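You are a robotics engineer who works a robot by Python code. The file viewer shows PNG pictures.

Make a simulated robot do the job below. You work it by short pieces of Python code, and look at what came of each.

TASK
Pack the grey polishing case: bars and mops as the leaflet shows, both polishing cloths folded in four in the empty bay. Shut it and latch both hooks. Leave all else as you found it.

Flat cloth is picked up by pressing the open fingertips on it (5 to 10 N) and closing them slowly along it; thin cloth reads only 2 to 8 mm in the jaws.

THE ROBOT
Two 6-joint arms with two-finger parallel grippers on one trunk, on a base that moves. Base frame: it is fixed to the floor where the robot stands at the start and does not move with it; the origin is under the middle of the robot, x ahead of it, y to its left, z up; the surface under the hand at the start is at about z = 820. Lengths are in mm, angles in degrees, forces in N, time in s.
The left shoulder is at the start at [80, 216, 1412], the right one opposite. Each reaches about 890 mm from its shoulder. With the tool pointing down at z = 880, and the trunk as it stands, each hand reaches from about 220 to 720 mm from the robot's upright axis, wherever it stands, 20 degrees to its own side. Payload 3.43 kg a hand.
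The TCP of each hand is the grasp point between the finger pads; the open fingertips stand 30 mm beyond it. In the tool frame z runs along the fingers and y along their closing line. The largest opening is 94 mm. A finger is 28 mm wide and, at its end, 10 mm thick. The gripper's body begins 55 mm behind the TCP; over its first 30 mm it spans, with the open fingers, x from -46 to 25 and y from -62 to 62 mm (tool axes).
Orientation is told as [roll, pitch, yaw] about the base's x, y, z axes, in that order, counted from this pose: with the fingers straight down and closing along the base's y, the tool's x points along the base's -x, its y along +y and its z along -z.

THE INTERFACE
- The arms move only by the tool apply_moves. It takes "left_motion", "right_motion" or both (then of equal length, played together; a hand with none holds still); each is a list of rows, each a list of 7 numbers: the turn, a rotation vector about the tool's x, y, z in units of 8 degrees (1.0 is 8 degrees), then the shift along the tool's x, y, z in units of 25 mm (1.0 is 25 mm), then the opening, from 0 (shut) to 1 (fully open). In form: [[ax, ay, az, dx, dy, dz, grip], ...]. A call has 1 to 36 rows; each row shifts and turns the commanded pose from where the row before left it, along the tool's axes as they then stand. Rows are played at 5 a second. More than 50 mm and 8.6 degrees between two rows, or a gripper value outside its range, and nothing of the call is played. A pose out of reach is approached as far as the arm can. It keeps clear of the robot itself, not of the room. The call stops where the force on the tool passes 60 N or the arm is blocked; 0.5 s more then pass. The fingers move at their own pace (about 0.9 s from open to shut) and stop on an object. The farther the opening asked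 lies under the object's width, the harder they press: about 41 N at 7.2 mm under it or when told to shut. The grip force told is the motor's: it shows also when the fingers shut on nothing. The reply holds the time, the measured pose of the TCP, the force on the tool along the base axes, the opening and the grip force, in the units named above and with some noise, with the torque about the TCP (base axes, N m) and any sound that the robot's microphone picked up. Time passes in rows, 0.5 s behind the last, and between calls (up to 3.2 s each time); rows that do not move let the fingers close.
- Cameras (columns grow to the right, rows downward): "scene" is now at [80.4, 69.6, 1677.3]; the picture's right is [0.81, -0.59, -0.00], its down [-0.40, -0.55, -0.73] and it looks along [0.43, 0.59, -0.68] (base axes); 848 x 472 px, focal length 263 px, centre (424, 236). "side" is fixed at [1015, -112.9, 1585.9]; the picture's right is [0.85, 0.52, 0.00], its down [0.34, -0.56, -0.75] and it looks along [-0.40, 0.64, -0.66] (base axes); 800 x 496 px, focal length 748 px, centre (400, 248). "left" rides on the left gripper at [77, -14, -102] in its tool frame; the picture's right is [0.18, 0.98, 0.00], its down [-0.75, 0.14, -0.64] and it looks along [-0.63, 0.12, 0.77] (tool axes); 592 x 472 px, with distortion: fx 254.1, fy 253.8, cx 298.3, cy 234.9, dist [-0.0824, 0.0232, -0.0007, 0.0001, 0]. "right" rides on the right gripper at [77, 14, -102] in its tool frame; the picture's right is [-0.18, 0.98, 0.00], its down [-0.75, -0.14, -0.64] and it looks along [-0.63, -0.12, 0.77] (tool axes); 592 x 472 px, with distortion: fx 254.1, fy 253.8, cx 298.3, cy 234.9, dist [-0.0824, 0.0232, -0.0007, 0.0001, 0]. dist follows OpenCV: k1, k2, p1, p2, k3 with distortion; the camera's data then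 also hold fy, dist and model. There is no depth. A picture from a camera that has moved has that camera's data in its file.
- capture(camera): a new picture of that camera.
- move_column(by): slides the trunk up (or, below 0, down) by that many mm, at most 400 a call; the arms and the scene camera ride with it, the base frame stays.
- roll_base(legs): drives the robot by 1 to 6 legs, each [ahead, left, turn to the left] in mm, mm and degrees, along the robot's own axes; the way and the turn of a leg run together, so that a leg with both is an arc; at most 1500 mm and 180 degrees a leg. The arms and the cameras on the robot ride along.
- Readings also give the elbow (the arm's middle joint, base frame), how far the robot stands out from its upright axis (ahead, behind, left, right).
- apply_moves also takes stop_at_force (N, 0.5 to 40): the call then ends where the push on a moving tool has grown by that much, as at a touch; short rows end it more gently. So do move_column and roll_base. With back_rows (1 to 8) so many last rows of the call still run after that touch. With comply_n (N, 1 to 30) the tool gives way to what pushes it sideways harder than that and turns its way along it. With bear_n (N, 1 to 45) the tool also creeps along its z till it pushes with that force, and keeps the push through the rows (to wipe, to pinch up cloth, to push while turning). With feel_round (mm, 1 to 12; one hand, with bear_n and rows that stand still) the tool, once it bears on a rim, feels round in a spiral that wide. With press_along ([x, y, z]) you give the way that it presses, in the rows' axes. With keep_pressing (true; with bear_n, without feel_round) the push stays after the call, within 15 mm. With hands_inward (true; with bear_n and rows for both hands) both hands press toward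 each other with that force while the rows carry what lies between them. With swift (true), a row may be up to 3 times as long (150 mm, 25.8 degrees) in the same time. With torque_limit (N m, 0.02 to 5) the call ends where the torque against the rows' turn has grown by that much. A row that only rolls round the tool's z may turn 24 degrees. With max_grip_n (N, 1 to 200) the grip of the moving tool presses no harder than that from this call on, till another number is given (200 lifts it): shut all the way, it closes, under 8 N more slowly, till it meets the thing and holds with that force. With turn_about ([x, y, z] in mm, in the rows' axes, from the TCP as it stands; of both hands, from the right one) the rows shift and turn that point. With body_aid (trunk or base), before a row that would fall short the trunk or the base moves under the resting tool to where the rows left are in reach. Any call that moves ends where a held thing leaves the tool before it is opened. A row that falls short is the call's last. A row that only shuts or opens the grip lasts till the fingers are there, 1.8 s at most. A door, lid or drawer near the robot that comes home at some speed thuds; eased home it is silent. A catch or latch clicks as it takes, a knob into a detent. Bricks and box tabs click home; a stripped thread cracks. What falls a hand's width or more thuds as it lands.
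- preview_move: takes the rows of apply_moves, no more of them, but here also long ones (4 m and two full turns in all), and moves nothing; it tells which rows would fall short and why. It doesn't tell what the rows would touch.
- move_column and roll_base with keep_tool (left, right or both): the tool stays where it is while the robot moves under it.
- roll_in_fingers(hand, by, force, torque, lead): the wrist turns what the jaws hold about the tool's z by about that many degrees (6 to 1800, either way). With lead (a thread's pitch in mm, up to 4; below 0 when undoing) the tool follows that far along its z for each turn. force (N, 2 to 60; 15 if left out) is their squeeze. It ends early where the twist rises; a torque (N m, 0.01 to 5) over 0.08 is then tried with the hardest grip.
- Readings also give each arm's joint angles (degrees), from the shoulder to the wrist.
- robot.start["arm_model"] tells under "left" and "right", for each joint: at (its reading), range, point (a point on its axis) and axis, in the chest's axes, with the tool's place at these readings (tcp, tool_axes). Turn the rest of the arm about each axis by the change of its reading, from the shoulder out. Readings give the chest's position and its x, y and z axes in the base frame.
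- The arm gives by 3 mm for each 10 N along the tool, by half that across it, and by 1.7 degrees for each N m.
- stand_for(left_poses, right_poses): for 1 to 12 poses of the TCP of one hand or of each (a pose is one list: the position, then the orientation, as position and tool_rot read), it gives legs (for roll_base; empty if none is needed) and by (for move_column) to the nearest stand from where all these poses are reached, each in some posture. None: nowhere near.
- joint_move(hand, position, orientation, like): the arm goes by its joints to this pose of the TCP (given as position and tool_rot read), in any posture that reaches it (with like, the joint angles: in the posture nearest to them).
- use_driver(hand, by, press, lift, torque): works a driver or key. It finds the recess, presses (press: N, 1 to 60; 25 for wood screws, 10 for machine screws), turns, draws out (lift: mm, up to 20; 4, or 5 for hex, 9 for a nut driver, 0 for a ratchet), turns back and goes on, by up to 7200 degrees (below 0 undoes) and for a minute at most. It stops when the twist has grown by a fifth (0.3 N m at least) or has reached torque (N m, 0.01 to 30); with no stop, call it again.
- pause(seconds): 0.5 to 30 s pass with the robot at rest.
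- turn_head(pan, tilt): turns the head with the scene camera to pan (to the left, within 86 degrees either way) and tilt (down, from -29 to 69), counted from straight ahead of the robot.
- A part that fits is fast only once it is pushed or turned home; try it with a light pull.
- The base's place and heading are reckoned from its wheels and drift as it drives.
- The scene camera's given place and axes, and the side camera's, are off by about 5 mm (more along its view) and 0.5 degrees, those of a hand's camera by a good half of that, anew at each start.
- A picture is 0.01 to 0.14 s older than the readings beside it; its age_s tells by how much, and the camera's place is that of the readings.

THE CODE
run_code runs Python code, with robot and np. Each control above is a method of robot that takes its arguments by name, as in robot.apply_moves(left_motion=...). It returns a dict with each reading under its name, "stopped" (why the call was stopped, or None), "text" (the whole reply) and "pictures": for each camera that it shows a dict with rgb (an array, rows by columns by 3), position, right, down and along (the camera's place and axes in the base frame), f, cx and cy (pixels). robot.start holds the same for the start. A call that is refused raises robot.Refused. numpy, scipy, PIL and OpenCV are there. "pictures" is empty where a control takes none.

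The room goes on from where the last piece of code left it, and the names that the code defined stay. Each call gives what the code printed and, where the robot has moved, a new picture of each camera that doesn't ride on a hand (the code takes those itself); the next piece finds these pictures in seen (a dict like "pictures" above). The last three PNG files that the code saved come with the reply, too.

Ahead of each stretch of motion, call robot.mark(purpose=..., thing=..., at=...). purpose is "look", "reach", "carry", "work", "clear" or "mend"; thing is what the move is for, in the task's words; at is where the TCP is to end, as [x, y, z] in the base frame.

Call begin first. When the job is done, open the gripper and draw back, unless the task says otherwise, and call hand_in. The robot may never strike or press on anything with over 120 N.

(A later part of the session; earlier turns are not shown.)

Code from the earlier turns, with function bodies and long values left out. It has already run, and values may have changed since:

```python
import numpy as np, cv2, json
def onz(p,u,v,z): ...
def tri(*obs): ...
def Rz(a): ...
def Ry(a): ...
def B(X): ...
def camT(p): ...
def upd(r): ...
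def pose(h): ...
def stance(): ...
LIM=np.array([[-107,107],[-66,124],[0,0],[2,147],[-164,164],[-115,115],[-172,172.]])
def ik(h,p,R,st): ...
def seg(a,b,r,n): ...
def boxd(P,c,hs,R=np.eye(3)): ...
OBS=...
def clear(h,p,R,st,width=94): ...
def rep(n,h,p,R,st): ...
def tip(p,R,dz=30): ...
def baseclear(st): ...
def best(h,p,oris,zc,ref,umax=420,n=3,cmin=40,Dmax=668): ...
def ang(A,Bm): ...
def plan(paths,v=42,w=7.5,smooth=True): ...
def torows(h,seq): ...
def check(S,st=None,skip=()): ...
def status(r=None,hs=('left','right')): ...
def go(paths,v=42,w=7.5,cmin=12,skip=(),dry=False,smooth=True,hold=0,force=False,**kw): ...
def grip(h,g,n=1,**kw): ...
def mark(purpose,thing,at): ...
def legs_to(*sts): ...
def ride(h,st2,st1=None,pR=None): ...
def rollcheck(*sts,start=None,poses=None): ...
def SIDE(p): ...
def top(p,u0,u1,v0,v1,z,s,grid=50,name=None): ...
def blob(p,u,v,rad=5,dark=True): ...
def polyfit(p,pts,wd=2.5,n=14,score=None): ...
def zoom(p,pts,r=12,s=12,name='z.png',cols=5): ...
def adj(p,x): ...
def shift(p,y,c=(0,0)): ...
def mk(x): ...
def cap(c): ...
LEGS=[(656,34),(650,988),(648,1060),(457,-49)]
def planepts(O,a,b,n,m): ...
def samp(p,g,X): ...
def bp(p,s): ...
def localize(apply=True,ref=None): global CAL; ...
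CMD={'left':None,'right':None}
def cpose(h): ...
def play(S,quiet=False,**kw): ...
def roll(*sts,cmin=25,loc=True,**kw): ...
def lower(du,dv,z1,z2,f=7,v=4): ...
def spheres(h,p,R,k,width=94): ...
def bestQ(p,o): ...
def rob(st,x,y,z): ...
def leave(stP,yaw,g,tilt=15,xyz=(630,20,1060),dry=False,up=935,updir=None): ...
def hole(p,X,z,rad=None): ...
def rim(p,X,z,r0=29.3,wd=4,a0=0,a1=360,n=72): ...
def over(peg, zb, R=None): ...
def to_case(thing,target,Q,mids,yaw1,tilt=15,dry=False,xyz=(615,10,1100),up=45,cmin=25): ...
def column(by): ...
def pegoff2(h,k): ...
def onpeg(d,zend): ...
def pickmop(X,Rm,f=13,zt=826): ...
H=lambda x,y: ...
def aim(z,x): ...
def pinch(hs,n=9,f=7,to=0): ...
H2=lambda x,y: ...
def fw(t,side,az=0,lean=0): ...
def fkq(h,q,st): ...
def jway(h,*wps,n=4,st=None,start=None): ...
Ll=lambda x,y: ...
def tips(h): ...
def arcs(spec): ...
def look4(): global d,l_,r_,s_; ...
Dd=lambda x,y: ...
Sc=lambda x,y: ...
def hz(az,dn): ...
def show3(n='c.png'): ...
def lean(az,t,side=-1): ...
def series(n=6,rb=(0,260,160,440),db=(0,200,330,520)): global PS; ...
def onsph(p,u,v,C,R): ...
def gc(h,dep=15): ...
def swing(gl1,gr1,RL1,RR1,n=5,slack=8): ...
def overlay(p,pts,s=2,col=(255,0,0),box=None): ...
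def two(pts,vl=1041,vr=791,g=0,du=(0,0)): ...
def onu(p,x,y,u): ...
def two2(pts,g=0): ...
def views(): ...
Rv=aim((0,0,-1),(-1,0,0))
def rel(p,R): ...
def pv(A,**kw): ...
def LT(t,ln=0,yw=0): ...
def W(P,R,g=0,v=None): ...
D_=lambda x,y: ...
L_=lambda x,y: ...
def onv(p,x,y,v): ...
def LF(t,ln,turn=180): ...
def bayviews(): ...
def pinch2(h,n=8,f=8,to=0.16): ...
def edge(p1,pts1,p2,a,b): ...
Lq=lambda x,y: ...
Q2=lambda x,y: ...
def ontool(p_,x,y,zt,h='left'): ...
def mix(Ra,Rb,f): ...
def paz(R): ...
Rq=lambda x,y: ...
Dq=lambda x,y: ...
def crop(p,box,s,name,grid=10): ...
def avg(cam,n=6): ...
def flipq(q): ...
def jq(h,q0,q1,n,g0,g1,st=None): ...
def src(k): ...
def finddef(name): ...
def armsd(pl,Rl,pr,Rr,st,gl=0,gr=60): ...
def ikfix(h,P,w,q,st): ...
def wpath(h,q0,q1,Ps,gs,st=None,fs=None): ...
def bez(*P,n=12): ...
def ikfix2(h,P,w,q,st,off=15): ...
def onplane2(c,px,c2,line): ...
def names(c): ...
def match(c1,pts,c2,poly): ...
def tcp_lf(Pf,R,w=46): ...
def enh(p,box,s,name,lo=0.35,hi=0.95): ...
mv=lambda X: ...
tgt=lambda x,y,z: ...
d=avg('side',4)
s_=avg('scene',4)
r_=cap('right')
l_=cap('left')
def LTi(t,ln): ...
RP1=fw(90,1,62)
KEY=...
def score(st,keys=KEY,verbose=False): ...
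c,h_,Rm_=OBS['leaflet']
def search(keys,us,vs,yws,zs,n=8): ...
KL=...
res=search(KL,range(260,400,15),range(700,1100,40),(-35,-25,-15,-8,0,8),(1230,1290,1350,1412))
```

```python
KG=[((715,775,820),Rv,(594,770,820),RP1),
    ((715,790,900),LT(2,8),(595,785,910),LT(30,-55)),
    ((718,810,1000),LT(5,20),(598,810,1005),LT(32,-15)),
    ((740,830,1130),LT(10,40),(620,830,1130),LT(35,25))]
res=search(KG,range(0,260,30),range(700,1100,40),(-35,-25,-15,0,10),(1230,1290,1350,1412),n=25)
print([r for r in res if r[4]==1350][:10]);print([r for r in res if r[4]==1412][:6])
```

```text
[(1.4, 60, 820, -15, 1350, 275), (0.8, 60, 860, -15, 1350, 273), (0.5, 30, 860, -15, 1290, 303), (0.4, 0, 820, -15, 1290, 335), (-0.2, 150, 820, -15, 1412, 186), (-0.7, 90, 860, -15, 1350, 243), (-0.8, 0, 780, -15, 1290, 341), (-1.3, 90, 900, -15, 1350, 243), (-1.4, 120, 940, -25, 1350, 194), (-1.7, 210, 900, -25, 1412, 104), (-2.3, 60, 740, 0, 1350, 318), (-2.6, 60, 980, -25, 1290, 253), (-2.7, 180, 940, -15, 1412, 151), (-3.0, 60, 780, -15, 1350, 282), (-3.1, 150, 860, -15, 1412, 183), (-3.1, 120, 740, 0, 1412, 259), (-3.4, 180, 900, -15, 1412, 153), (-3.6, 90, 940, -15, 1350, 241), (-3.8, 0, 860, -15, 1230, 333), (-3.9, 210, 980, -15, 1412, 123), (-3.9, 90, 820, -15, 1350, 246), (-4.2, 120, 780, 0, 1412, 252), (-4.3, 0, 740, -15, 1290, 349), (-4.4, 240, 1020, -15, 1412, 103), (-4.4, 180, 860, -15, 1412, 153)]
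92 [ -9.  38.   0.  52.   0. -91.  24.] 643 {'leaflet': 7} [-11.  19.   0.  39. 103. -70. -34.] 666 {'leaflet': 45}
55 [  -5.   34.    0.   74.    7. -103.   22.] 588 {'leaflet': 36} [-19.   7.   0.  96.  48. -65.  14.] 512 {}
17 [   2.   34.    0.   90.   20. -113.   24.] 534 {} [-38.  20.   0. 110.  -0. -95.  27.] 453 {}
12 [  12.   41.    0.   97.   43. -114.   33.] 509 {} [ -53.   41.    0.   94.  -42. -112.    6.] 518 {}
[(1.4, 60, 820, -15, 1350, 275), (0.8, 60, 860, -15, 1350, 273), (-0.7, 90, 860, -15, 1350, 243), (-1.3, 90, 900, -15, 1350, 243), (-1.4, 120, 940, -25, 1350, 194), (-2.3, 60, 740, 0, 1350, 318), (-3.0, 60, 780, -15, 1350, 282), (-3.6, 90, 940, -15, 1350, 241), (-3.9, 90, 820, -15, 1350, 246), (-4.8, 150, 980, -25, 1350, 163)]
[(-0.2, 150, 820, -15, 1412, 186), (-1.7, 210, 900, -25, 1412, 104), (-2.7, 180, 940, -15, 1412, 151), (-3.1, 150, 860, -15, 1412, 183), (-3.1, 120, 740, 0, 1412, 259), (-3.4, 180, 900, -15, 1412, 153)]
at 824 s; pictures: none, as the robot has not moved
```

```python
RP1=fw(72,1,62)
KG=[((715,778,820),Rv,(594,770,820),RP1),
    ((718,795,900),LT(4,12),(596,790,910),LT(31,-45)),
    ((730,810,1000),LT(10,28),(608,808,1005),LT(36,-5)),
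    ((790,810,1180),LT(12,52),(668,810,1180),LT(38,45))]
res=search(KG,range(90,300,30),range(740,1100,40),(-35,-25,-15,-5),(1412,),n=25)
for s_t in [(150,900,-20,1412),(180,900,-20,1412),(180,940,-25,1412),(210,940,-25,1412)]:
    print(s_t,round(score(np.array(s_t,float),KG,verbose=True)))
```

```text
[(16.9, 270, 1060, -35, 1412, 38), (16.9, 270, 1020, -35, 1412, 30), (16.9, 240, 1060, -25, 1412, 89), (16.9, 240, 1020, -35, 1412, 60), (16.9, 240, 980, -35, 1412, 61), (16.9, 210, 1020, -25, 1412, 107), (16.9, 210, 980, -25, 1412, 103), (16.9, 210, 980, -35, 1412, 91), (16.9, 180, 980, -25, 1412, 133), (16.9, 180, 940, -25, 1412, 134), (16.9, 180, 940, -35, 1412, 122), (16.9, 150, 940, -25, 1412, 164), (16.9, 150, 900, -25, 1412, 164), (16.9, 120, 860, -15, 1412, 213), (16.9, 120, 860, -25, 1412, 197), (16.7, 240, 1020, -25, 1412, 78), (16.7, 180, 900, -25, 1412, 134), (16.6, 150, 860, -25, 1412, 167), (16.1, 270, 1060, -25, 1412, 62), (16.0, 210, 940, -35, 1412, 92), (15.7, 120, 820, -15, 1412, 216), (15.2, 180, 1020, -25, 1412, 137), (15.0, 150, 900, -15, 1412, 183), (14.9, 270, 980, -35, 1412, 31), (14.4, 150, 980, -25, 1412, 163)]
74 [-23.  22.   0.  69.   0. -91.  58.] 603 {'leaflet': 10} [  9.  13.   0.  51.  67. -95. -30.] 646 {'leaflet': 45}
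45 [-20.  12.   0.  96.   4. -96.  56.] 509 {'leaflet': 49} [  1.  -5.   0. 102.  52. -91. -19.] 485 {}
12 [-15.   6.   0. 119.  10. -96.  56.] 413 {} [-25.  -9.   0. 133.  10. -89.  -6.] 341 {}
16 [  -0.   17.    0.  130.   31. -100.   60.] 357 {} [ -53.   13.    0.  133.  -48. -104.  -28.] 344 {}
74 [-16.  27.   0.  61.   0. -88.  36.] 624 {'leaflet': 10} [ -4.   6.   0.  60.  78. -72. -20.] 627 {'leaflet': 45}
45 [-10.  18.   0.  87.   8. -96.  32.] 544 {'leaflet': 49} [-16.  -5.   0. 103.  44. -67.   3.] 485 {}
12 [ -2.  15.   0. 106.  22. -99.  32.] 469 {} [-41.   3.   0. 120.  -8. -88.  20.] 405 {}
16 [   9.   29.    0.  108.   47. -102.   42.] 459 {} [ -56.   29.    0.  106.  -58. -106.  -12.] 471 {}
(150, 900, -20, 1412) 17
74 [-18.  22.   0.  68.   0. -90.  38.] 604 {'leaflet': 10} [ -2.   1.   0.  66.  77. -74. -19.] 612 {'leaflet': 45}
45 [-12.  14.   0.  93.   8. -97.  34.] 522 {'leaflet': 49} [-16. -10.   0. 107.  44. -67.   2.] 465 {}
12 [  -3.   11.    0.  112.   21. -100.   34.] 445 {} [-43.  -1.   0. 125.  -9. -89.  22.] 381 {}
16 [   8.   26.    0.  115.   47. -104.   45.] 431 {} [ -58.   26.    0.  111.  -60. -108.  -13.] 448 {}
(180, 900, -20, 1412) 13
74 [-16.  23.   0.  67.   0. -90.  41.] 609 {'leaflet': 10} [ -2.   7.   0.  59.  75. -78. -22.] 630 {'leaflet': 45}
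45 [-11.  15.   0.  93.   7. -97.  38.] 524 {'leaflet': 49} [-14.  -6.   0. 103.  47. -72.  -3.] 482 {}
12 [ -3.  11.   0. 112.  19. -99.  38.] 443 {} [-40.  -0.   0. 124.  -5. -88.  15.] 386 {}
16 [   9.   25.    0.  116.   45. -102.   47.] 423 {} [ -57.   25.    0.  113.  -56. -105.  -16.] 441 {}
(180, 940, -25, 1412) 17
74 [-18.  19.   0.  73.   0. -92.  43.] 591 {'leaflet': 10} [ -0.   2.   0.  65.  74. -80. -21.] 615 {'leaflet': 45}
45 [-13.  11.   0.  98.   7. -98.  40.] 504 {'leaflet': 49} [-12. -10.   0. 108.  47. -73.  -4.] 463 {}
12 [  -5.    7.    0.  117.   19. -100.   40.] 420 {} [-41.  -5.   0. 129.  -5. -88.  16.] 363 {}
16 [   8.   21.    0.  122.   44. -104.   50.] 395 {} [ -60.   22.    0.  118.  -58. -108.  -17.] 417 {}
(210, 940, -25, 1412) 14
at 824 s; pictures: none, as the robot has not moved
```

```python
AA={'left':[W((645,1043,850),fw(56,-1)@Ry(10),0,9),W((622,1037,841),fw(57,-1)@Ry(10),0,7)],
    'right':[W((662,764,848),fw(53,1)@Ry(5),0,9),W((655,757,837),fw(52,1)@Ry(1),0,7)]}
go(AA,dry=True);t_=pv(AA);print(t_);assert 'every row' in t_
mark('work','cream polishing cloth, first fold',AA['right'][-1][0])
go(AA,hold=1)
show3()
```

```text
check {'left': {'rows': 10, 'clear': (273, 'leaflet2', 0), 'D': 546, 'bad': []}, 'right': {'rows': 10, 'clear': (38, 'leaflet', 9), 'D': 556, 'bad': []}, 'arms': 103}
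every row is in reach
left [ 596.6 1041.9  857.1] [-57.    5.8  81.6] w 6.0 g 41.2 F [0.4 0.2 2.5]
right [630.8 756.7 856. ] [ 51.9   0.8 -89.2] w 5.5 g 40.8 F [ 2.9 -3.2 -0.7]
t 830.4 stopped None stance [  46.9  905.2   -0.4 1412.3]
  > left joints allow a turn about the tool's z of: [260.0, -80.0]
  > right joints allow a turn about the tool's z of: [60.0, -280.0]
  > stops so far: 1
at 833 s; pictures: scene, side, c.png
```

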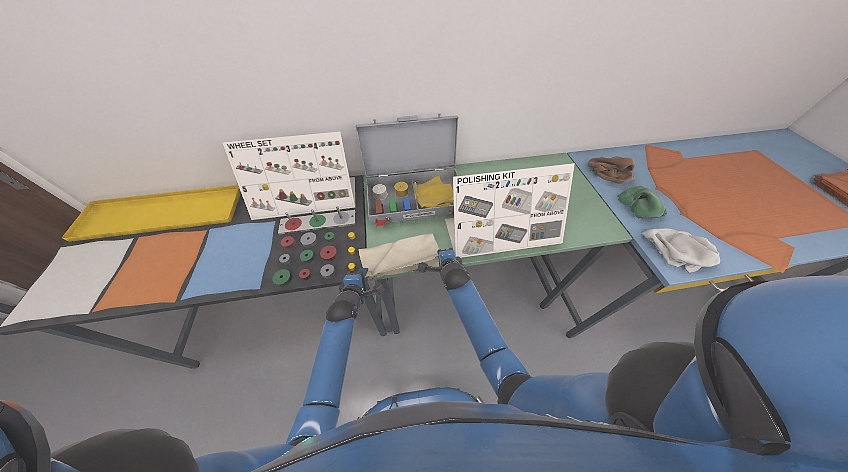

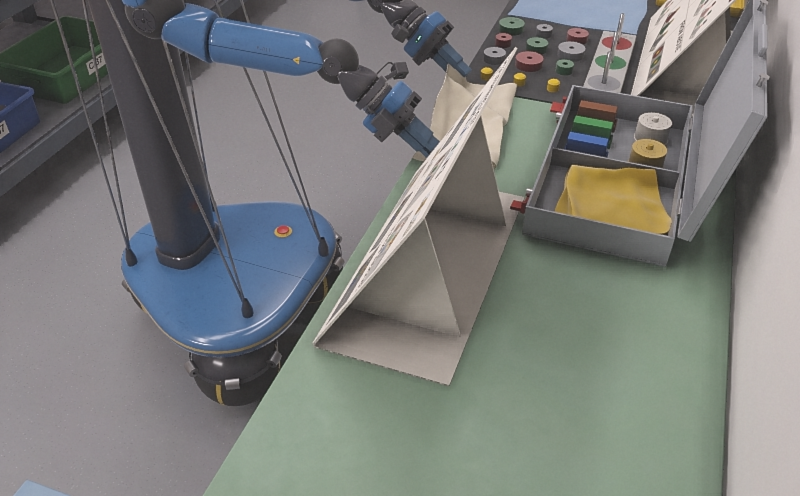

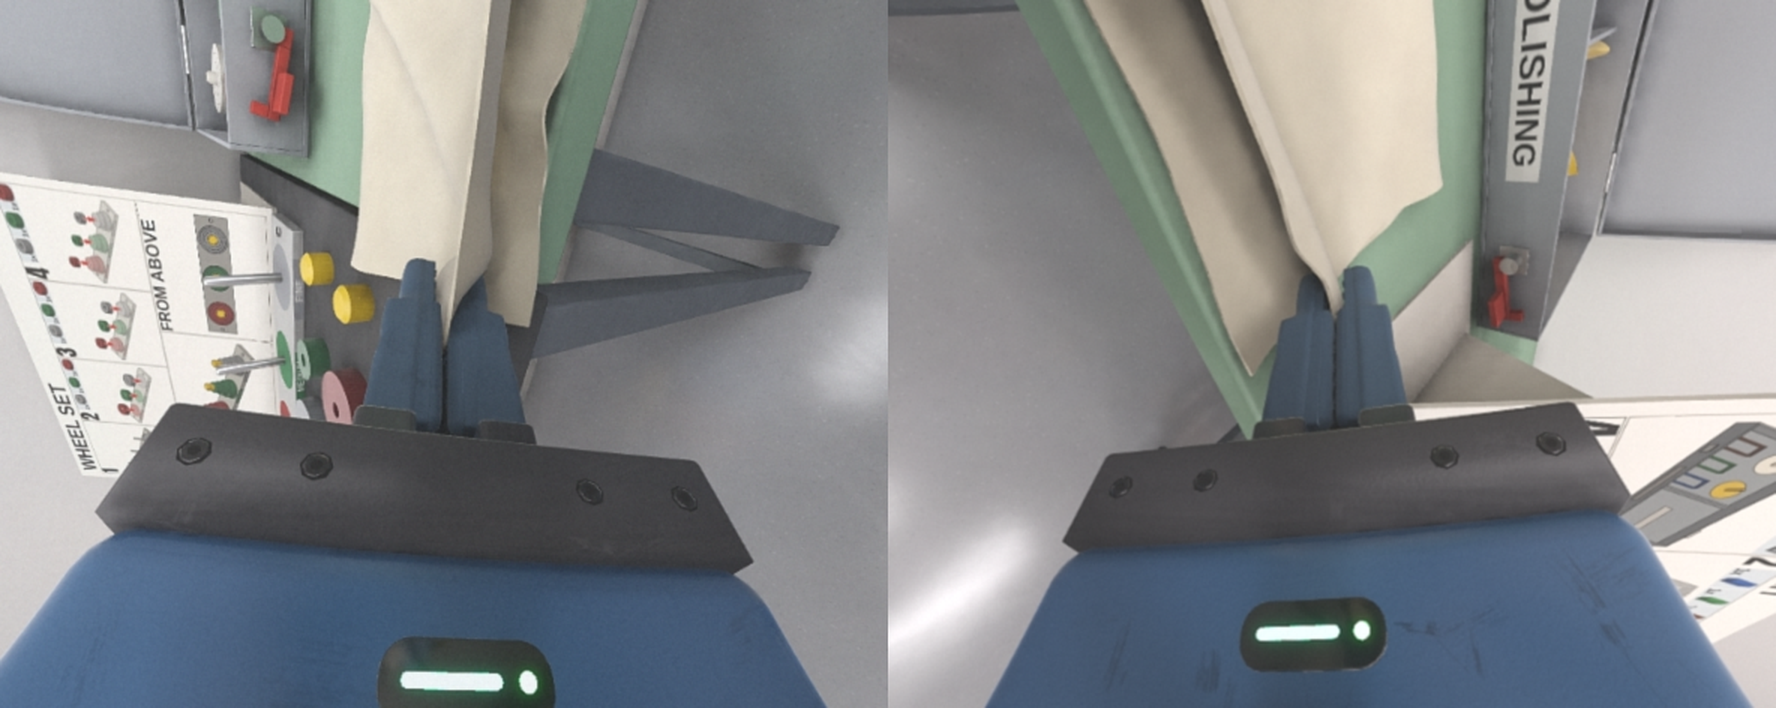

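```python
print('C',onz(l_,352.7,217.3,823),'near',onz(l_,363,100,823),onz(l_,390,2,823),'fold L',onz(l_,235,178,830))
print('D',onz(r_,242.7,250,823),'near',onz(r_,198,160,823),onz(r_,135,2,823),'fold R',onz(r_,369,124,830))
print('table edge L',onz(l_,368,187,820),onz(l_,420,2,820),'R',onz(r_,243,275,820),onz(r_,100,2,820))
crop(l_,(220,90,420,290),5,'b.png');crop(r_,(180,100,400,300),5,'a.png');
```

```text
C [ 592.  1039.4  823. ] near [607.8 980.4 823. ] [607.3 939.8 823. ] fold L [ 737.3 1068.1  830. ]
D [615.2 739.5 823. ] near [612.5 797.4 823. ] [614.2 852.9 823. ] fold R [766.  762.3 830. ]
table edge L [ 590.7 1020.8  820. ] [594.  940.1 820. ] R [609.9 720.9 820. ] [604.7 854.  820. ]
at 833 s; pictures: b.png, a.png
```

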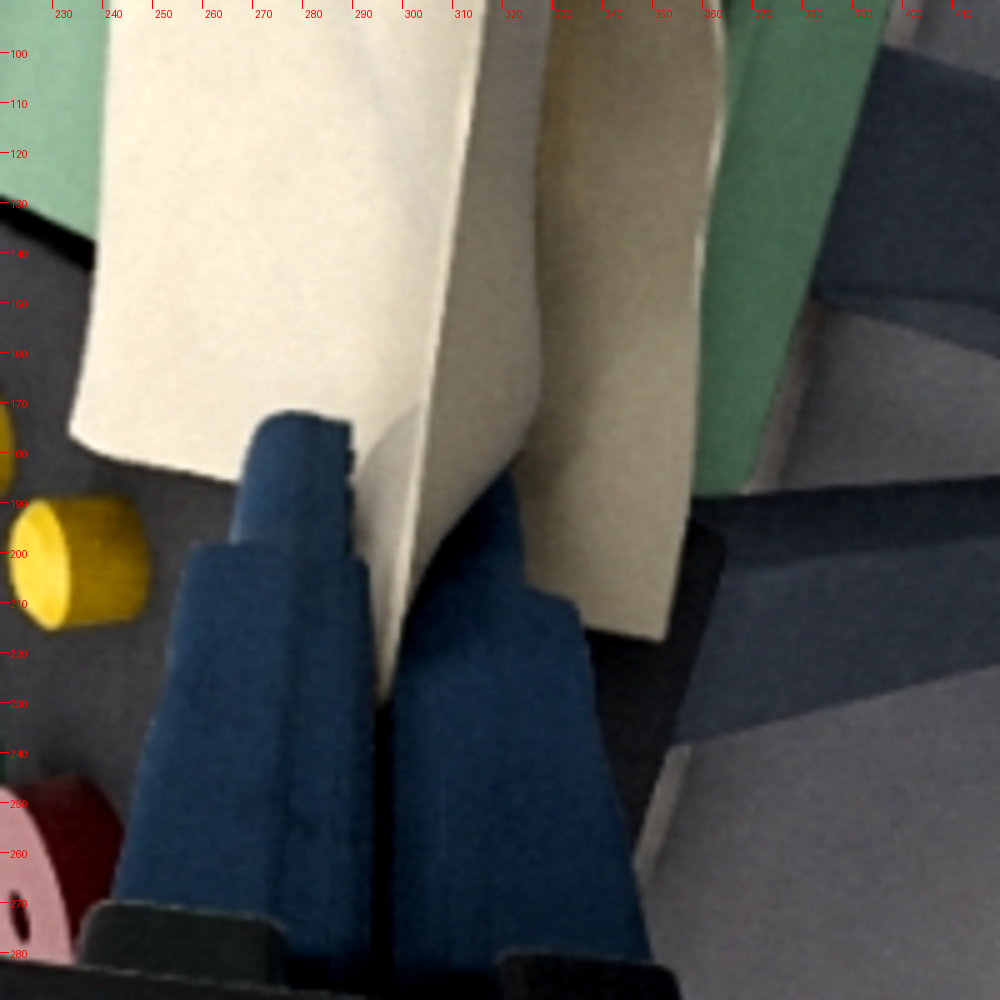

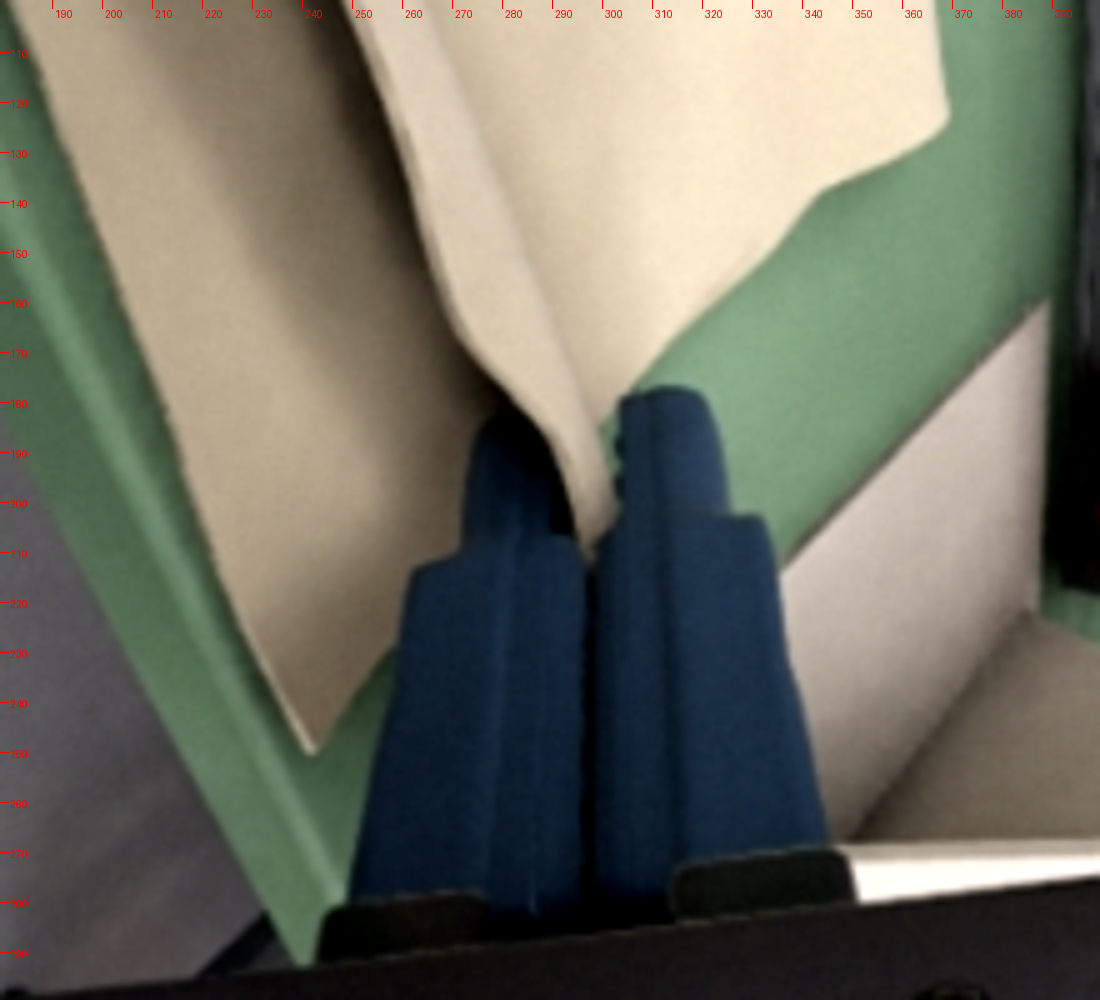

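```python
p,R=cpose('right');dn=R.T@np.array([0,0,-1.]);stp=R.T@np.array([-33/8,0.3,0])/25
rows=[[0,0,0,0,0,0,0]]*4+[[0,0,0,*map(float,stp),0]]*8
mark('work','cream polishing cloth, sliding its end over the table edge',p+np.array([-33,2,-4]))
r=upd(robot.apply_moves(right_motion=rows,bear_n=5,press_along=[float(x) for x in dn]));CMD['right']=None;status(r,['right'])
print(tips('right'))
r_=cap('right');crop(r_,(160,80,400,300),5,'a.png');
```

```text
right [599.8 759.4 849.9] [ 52.8   0.4 -89.3] w 5.5 g 41.3 F [ 7.1 -2.   6.2]
t 837.0 stopped None stance [  45.6  905.5   -0.4 1412.4]
  > right joints allow a turn about the tool's z of: [60.0, -280.0]
  > stops so far: 1
[623.7 759.8 831.8]
at 838 s; pictures: scene, side, a.png
```

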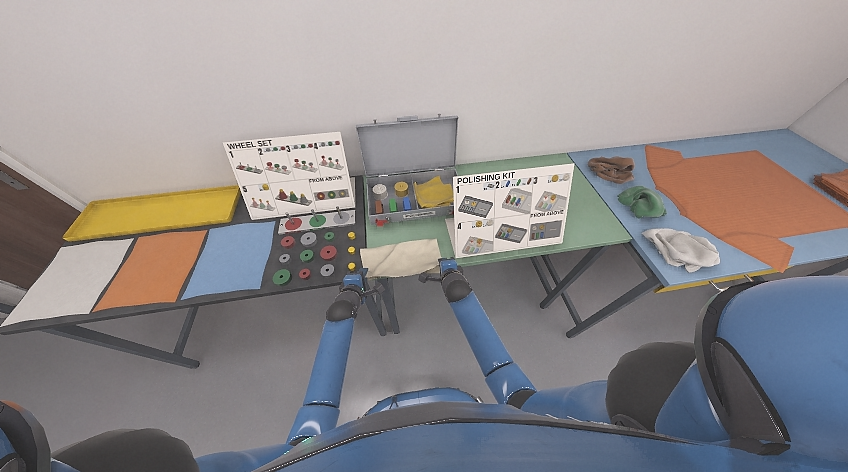

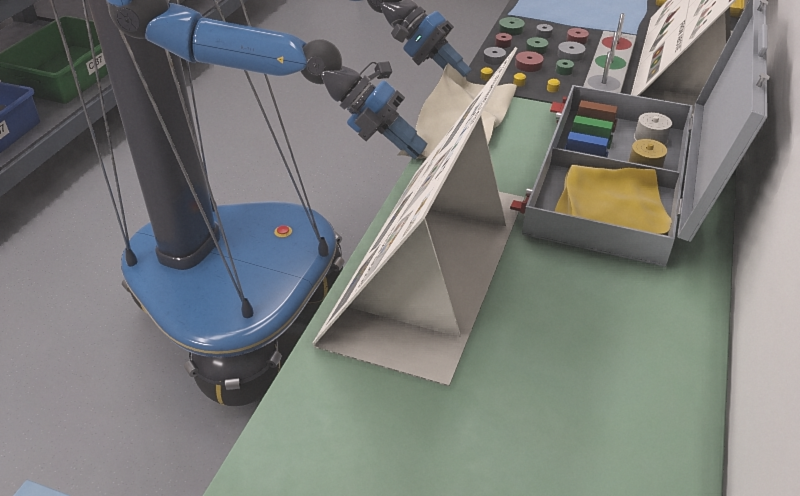

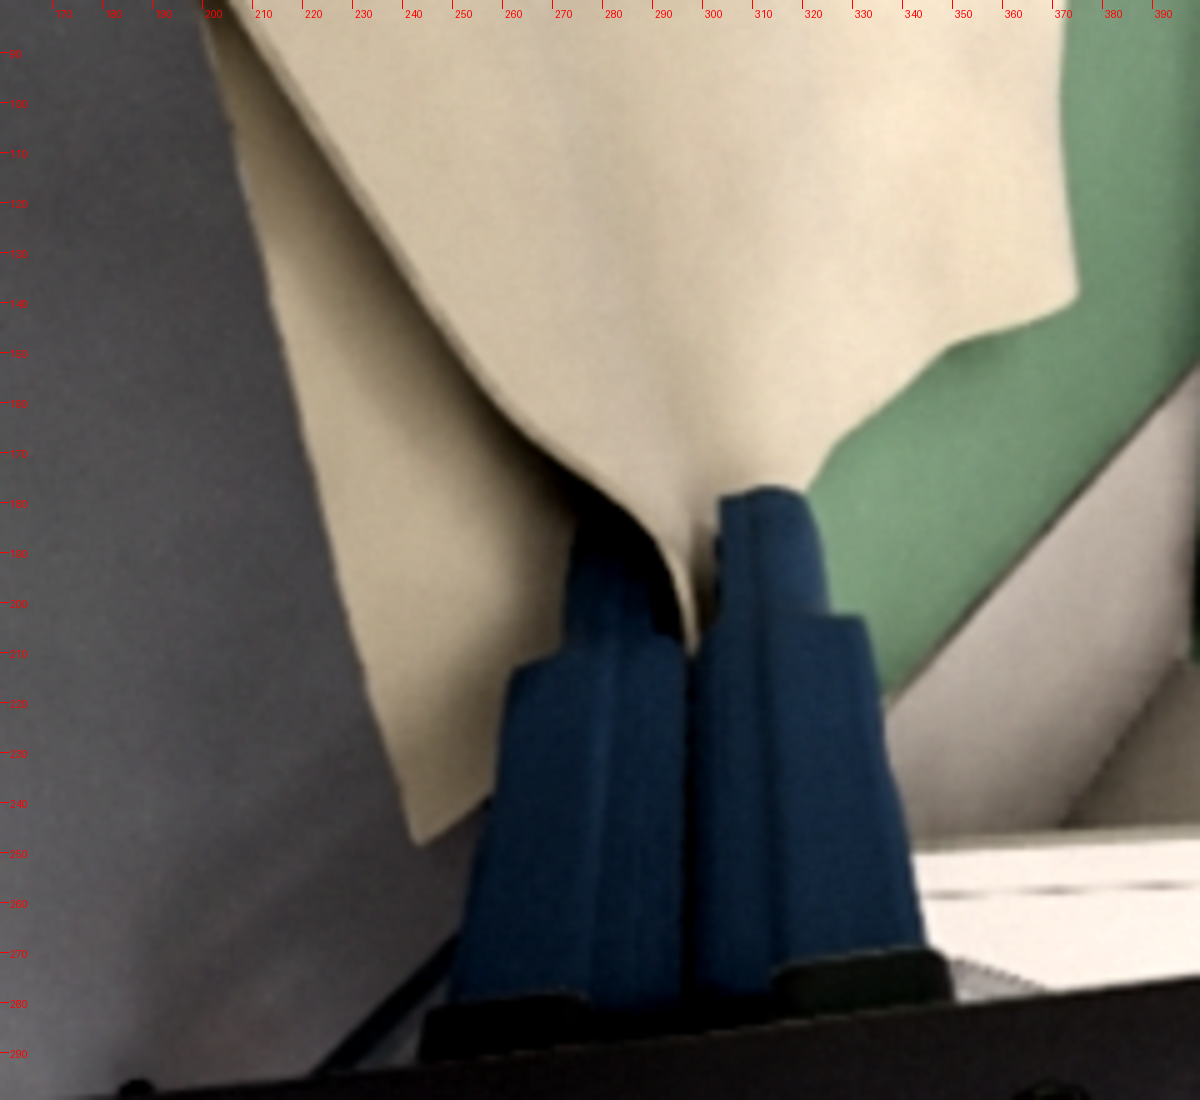

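```python
print('D',tri((r_,243,248.5),(seen['side'] if False else cap('side'),398.5,154)))
st=stance();SG=np.array([272,1040,-35,1412.])
def tostart(P,R,S=SG):
    Q=Rz(st[2]-S[2]);return np.r_[(Q@np.r_[np.array(P[:2])-S[:2],0])[:2]+st[:2],P[2]],Q@R
RP1=fw(72,1,62)
PRp=np.array([590,770,822.])-RP1[:,2]*85;PLp=np.array([705,815,915.])
TRs,RRs=tostart(PRp,RP1);TLs,RLs=tostart(PLp,Rv);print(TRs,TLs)
pl,Rl=cpose('left');pr,Rr=pose('right')
pr2=pr+np.array([-10,-1,6.])
a=[(pl,Rl,0,3),(pl,Rl,0,3)]+rel(pl,Rl)[:3];b=[(pr+[-1,0,4],Rr,0,3),(pr2,Rr,0,4)]+rel(pr2,Rr)[:3]
n=10
la=a[-1][0]+Rl[:,2]*30;lb=b[-1][0]+Rr[:,2]*30
a+=[W(P,mix(Rl,RLs,((i+1)/n)**1.2),0.2+0.16*(i+1)/n,22) for i,P in enumerate(bez(la,la+[-45,0,25],TLs+[-20,20,0],TLs,n=n))]
b+=[W(P,mix(Rr,RRs,((i+1)/n)**1.2),0.2+0.35*(i+1)/n,22) for i,P in enumerate(bez(lb,lb+[-55,0,15],TRs+[20,-10,10],TRs,n=n))]
AA={'left':a,'right':b}
go(AA,dry=True,w=8);print(pv(AA,w=8))
print(rollcheck(SG,poses={'left':(tip(TLs,RLs),RLs),'right':(tip(TRs,RRs),RRs)}))
for f in np.linspace(0,1,6):
    s_t=st+(SG-st)*f;Q=Rz(s_t[2]-st[2])[:2,:2]
    print([ (Q@(X[:2]-st[:2])+s_t[:2]).round() for X in (TRs,TLs)],round(baseclear(s_t)))
print(finddef('legs_to')[-1][1])
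```

```text
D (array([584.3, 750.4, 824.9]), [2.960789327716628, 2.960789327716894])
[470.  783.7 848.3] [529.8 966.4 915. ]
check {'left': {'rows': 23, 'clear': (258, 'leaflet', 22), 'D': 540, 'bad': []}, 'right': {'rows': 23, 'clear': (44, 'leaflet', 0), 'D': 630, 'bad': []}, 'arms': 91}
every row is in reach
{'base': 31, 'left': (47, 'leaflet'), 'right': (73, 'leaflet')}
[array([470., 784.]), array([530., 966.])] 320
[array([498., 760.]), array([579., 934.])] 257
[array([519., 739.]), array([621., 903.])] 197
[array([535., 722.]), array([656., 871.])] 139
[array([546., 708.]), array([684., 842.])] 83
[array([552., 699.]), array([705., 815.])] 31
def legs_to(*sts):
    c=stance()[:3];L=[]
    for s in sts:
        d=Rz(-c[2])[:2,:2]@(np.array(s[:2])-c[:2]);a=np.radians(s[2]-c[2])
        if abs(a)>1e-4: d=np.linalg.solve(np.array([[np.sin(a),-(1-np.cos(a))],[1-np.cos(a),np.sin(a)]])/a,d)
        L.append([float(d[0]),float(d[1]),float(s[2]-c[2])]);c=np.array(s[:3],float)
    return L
at 843 s; pictures: scene, side
```

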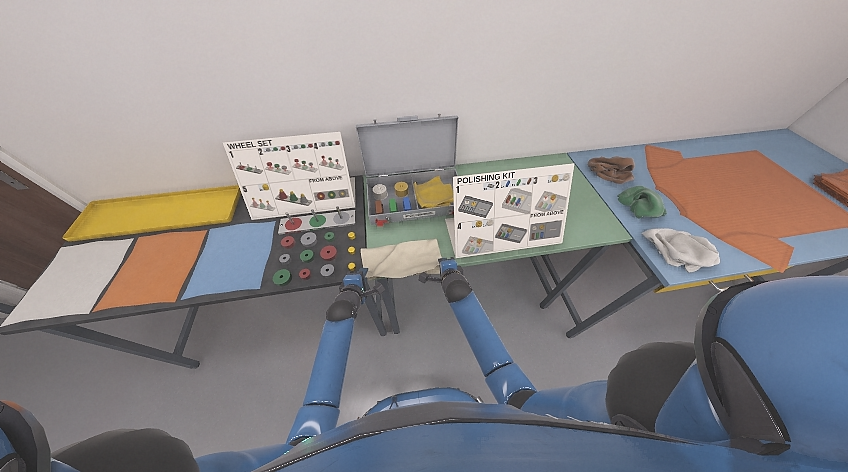

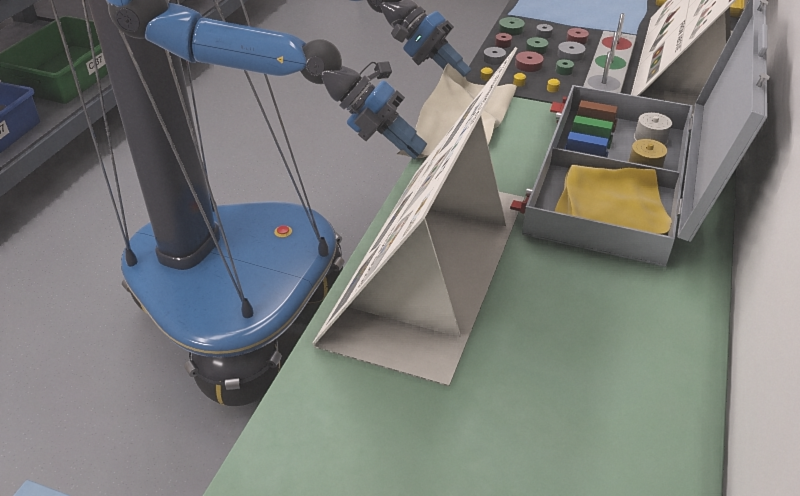

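```python
mark('clear','cream polishing cloth',AA['right'][-1][0])
go(AA,w=8)
look4()
crop(s_,(330,200,480,300),7,'a.png');crop(d,(380,20,580,220),5,'b.png');top(s_,560,860,700,1120,826,3,name='c.png');
```

```text
left [528.3 966.5 945.6] [ 0.   0.1 34.6] w 33.0 g 0.2 F [-1.4 -0.1  1.6]
right [471.8 755.1 855. ] [72.3  1.   6.7] w 50.6 g 0.0 F [-0.3  0.8  2.9]
t 849.1 stopped None stance [  46.5  905.2   -0.4 1412.3]
  > left joints allow a turn about the tool's z of: [220.0, -110.0]
  > right joints allow a turn about the tool's z of: [200.0, -140.0]
  > stops so far: 1
at 849 s; pictures: scene, side, a.png, b.png, c.png
```

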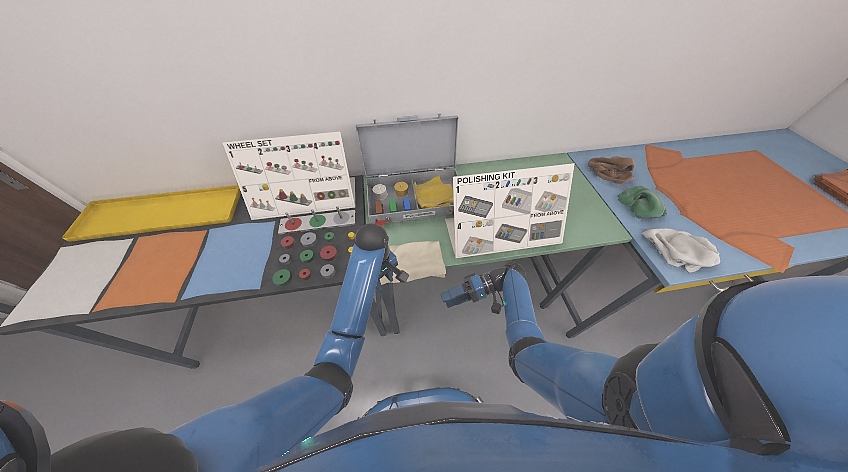

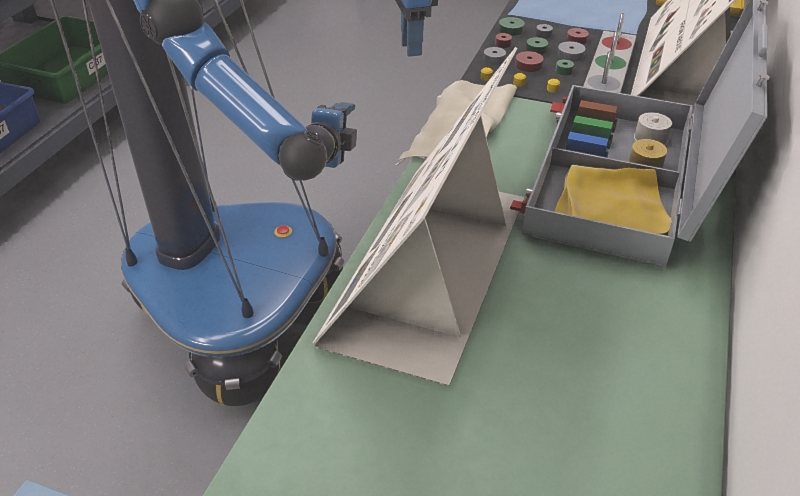

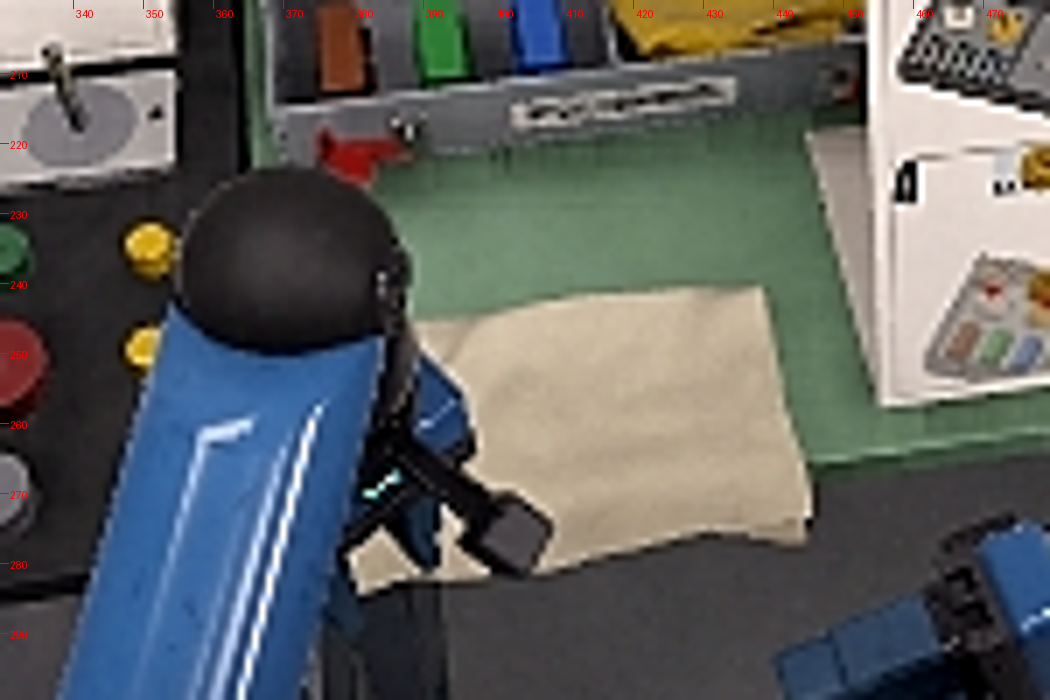

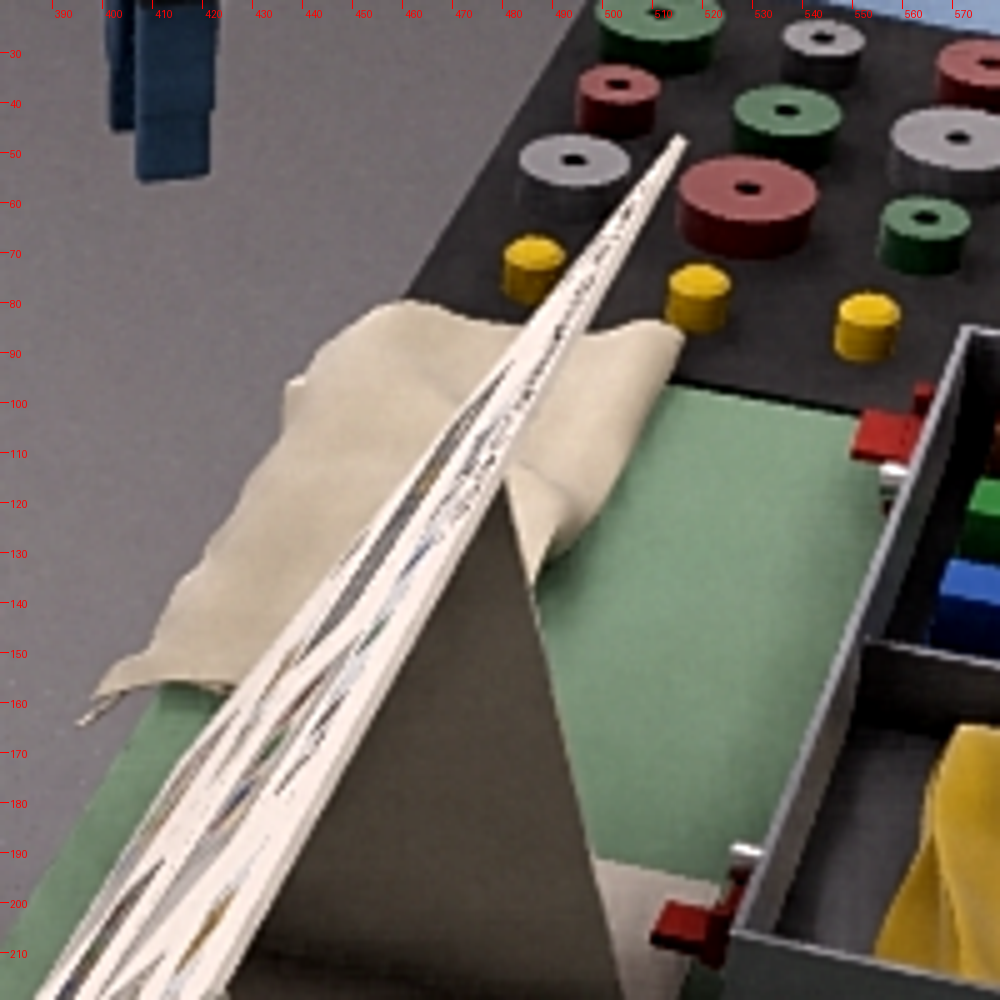

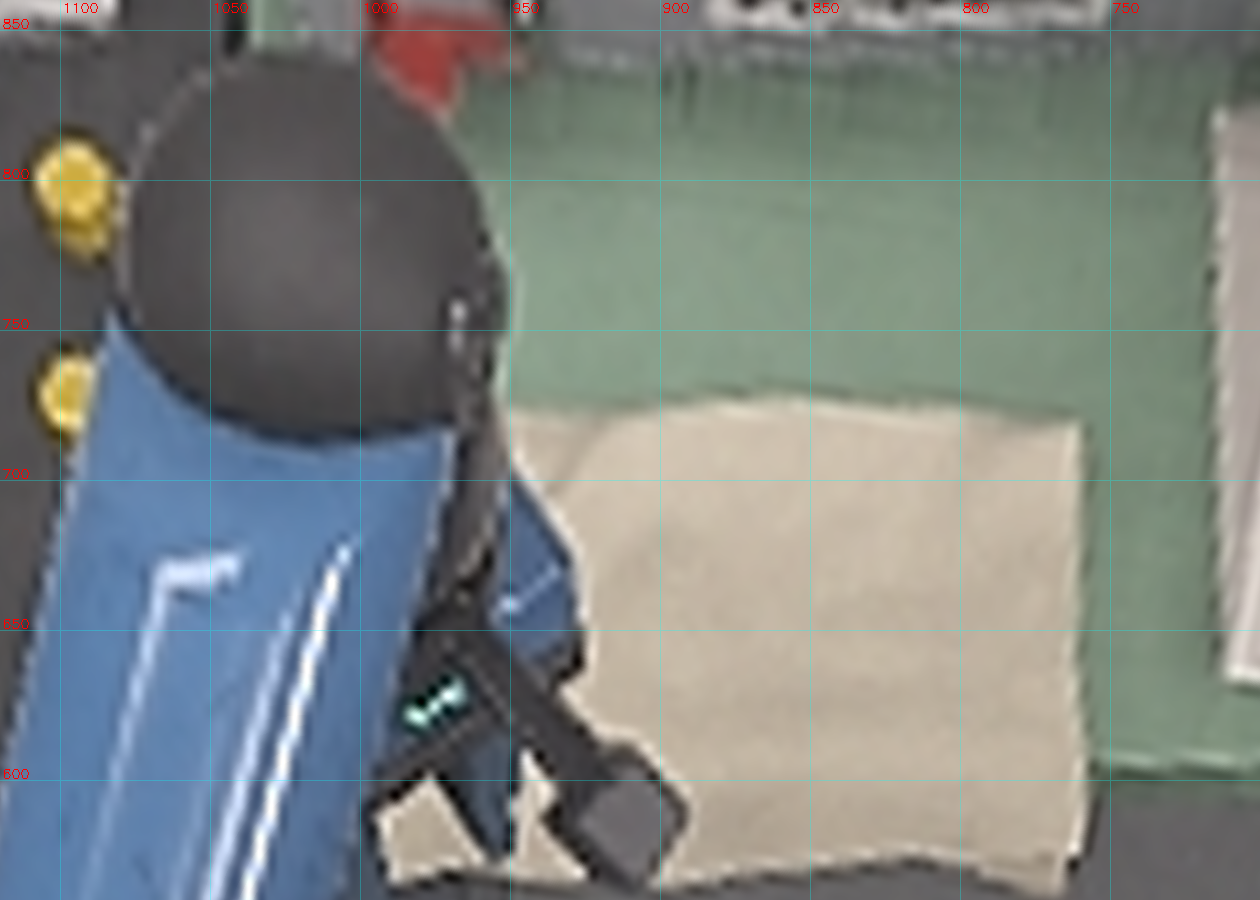

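```python
d2=cap('side')
def edgecol(p,row,x0,x1):
    a=p['rgb'][row-1:row+2,x0:x1].astype(float).mean(0);g=a[:,0]-a[:,1];g=(g-g[-3:].mean())/(g[:3].mean()-g[-3:].mean());return x0+np.clip(g,0,1).sum()
e=[[round(edgecol(p_,r0,497,520),1) for r0 in (103,110)] for p_ in (d,seen['side'],d2)];print(e)
assert abs(e[0][0]-e[2][0])<1.2
mark('reach','cream polishing cloth, end of the half-folded strip',np.array([590,770,822.]))
roll(SG)
show3()
```

```text
[[np.float64(509.9), np.float64(506.7)], [np.float64(509.8), np.float64(507.0)], [np.float64(509.7), np.float64(506.9)]]
rollcheck {'base': 31, 'left': (48, 'leaflet'), 'right': (78, 'leaflet')}
drift [-5.56, 2.34, 0.46] corr 0.77
left [703.2 813.5 946. ] [ 0.  0. -0.] w 33.0 g 0.1 F [-0.2 -0.4  1. ]
right [535.9 672.5 855.2] [ 72.3   0.8 -28.1] w 50.6 g 0.1 F [0.8 1.  3.6]
t 851.5 stopped None stance [ 271.4 1037.6  -35.1 1412.3]
  > stops so far: 1
at 851 s; pictures: scene, side, c.png
```

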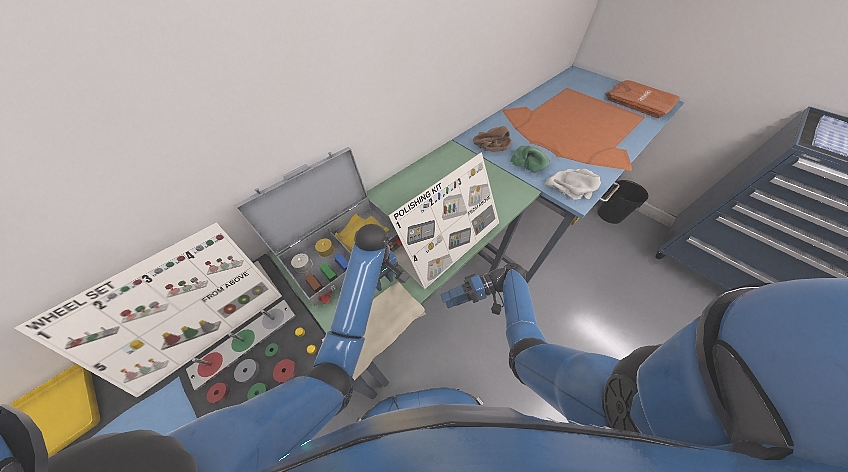

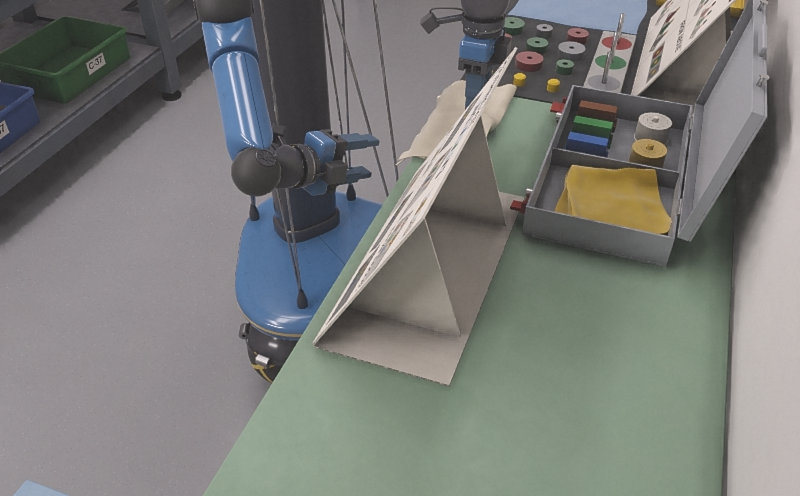

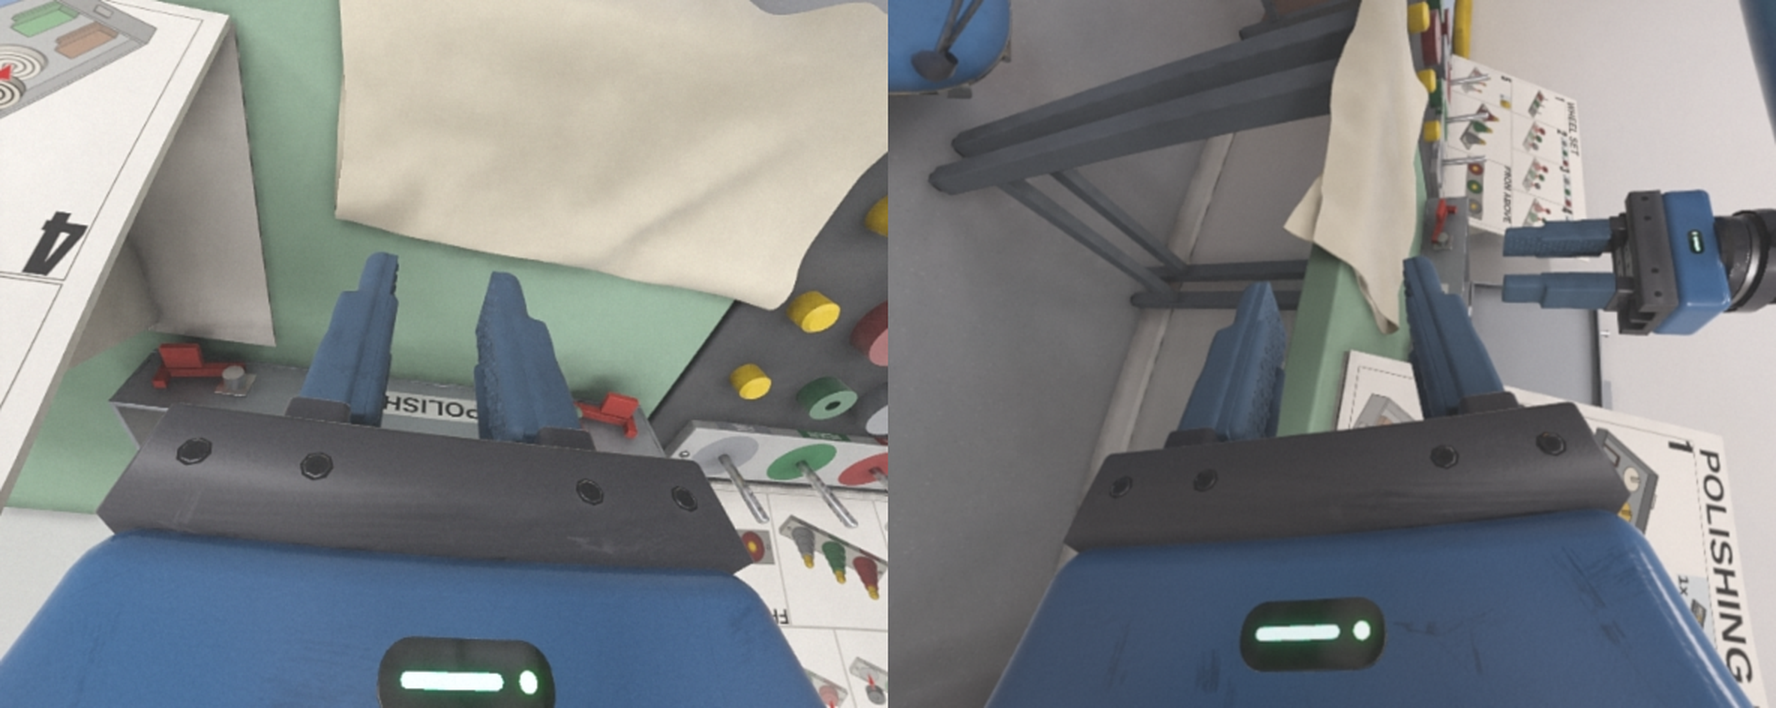

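```python
r_=avg('right',2);l_=avg('left',2);d=avg('side',3)
crop(r_,(230,90,380,270),7,'a.png');crop(l_,(120,0,330,250),5,'b.png');crop(d,(380,130,440,185),16,'c.png')
print('P2',tri((l_,224.3,144.5),(r_,337,219)),onz(l_,224.3,144.5,823))
print('right edge',[onz(l_,*p_,824).round(1) for p_ in [(227,2),(228,45),(225,90),(224.3,144)]])
print('leaflet bottom corner',onz(l_,154,9,828),tri((l_,154,9),(r_,308,234)),'base corner',onz(l_,183.5,230,821))
print('bottom corner',tri((r_,264.5,151),(d,395,164.5)),'top corner',tri((r_,282.5,158),(d,398,159)))
print('table edge',[onz(r_,*p_,820).round(1) for p_ in [(301,175),(290,230),(279,285)]])
```

```text
P2 (array([713.3, 753. , 835.3]), [1.5872170561455943, 1.5872170561456722]) [719.3 748.8 823. ]
right edge [array([618.8, 749.1, 824. ]), array([643.2, 750.5, 824. ]), array([673.8, 748.9, 824. ]), array([718.4, 749. , 824. ])]
leaflet bottom corner [630.5 701.5 828. ] (array([630.5, 702.2, 829.4]), [0.08051713860852354, 0.08051713860882545]) base corner [830.4 701.1 821. ]
bottom corner (array([578.6, 755.7, 797.4]), [0.1617341771942103, 0.16173417719421698]) top corner (array([585.4, 752.9, 812.3]), [0.7047405506386576, 0.704740550638321])
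table edge [array([611.2, 752.3, 820. ]), array([610.6, 697.8, 820. ]), array([610., 651., 820.])]
at 851 s; pictures: a.png, b.png, c.png
```

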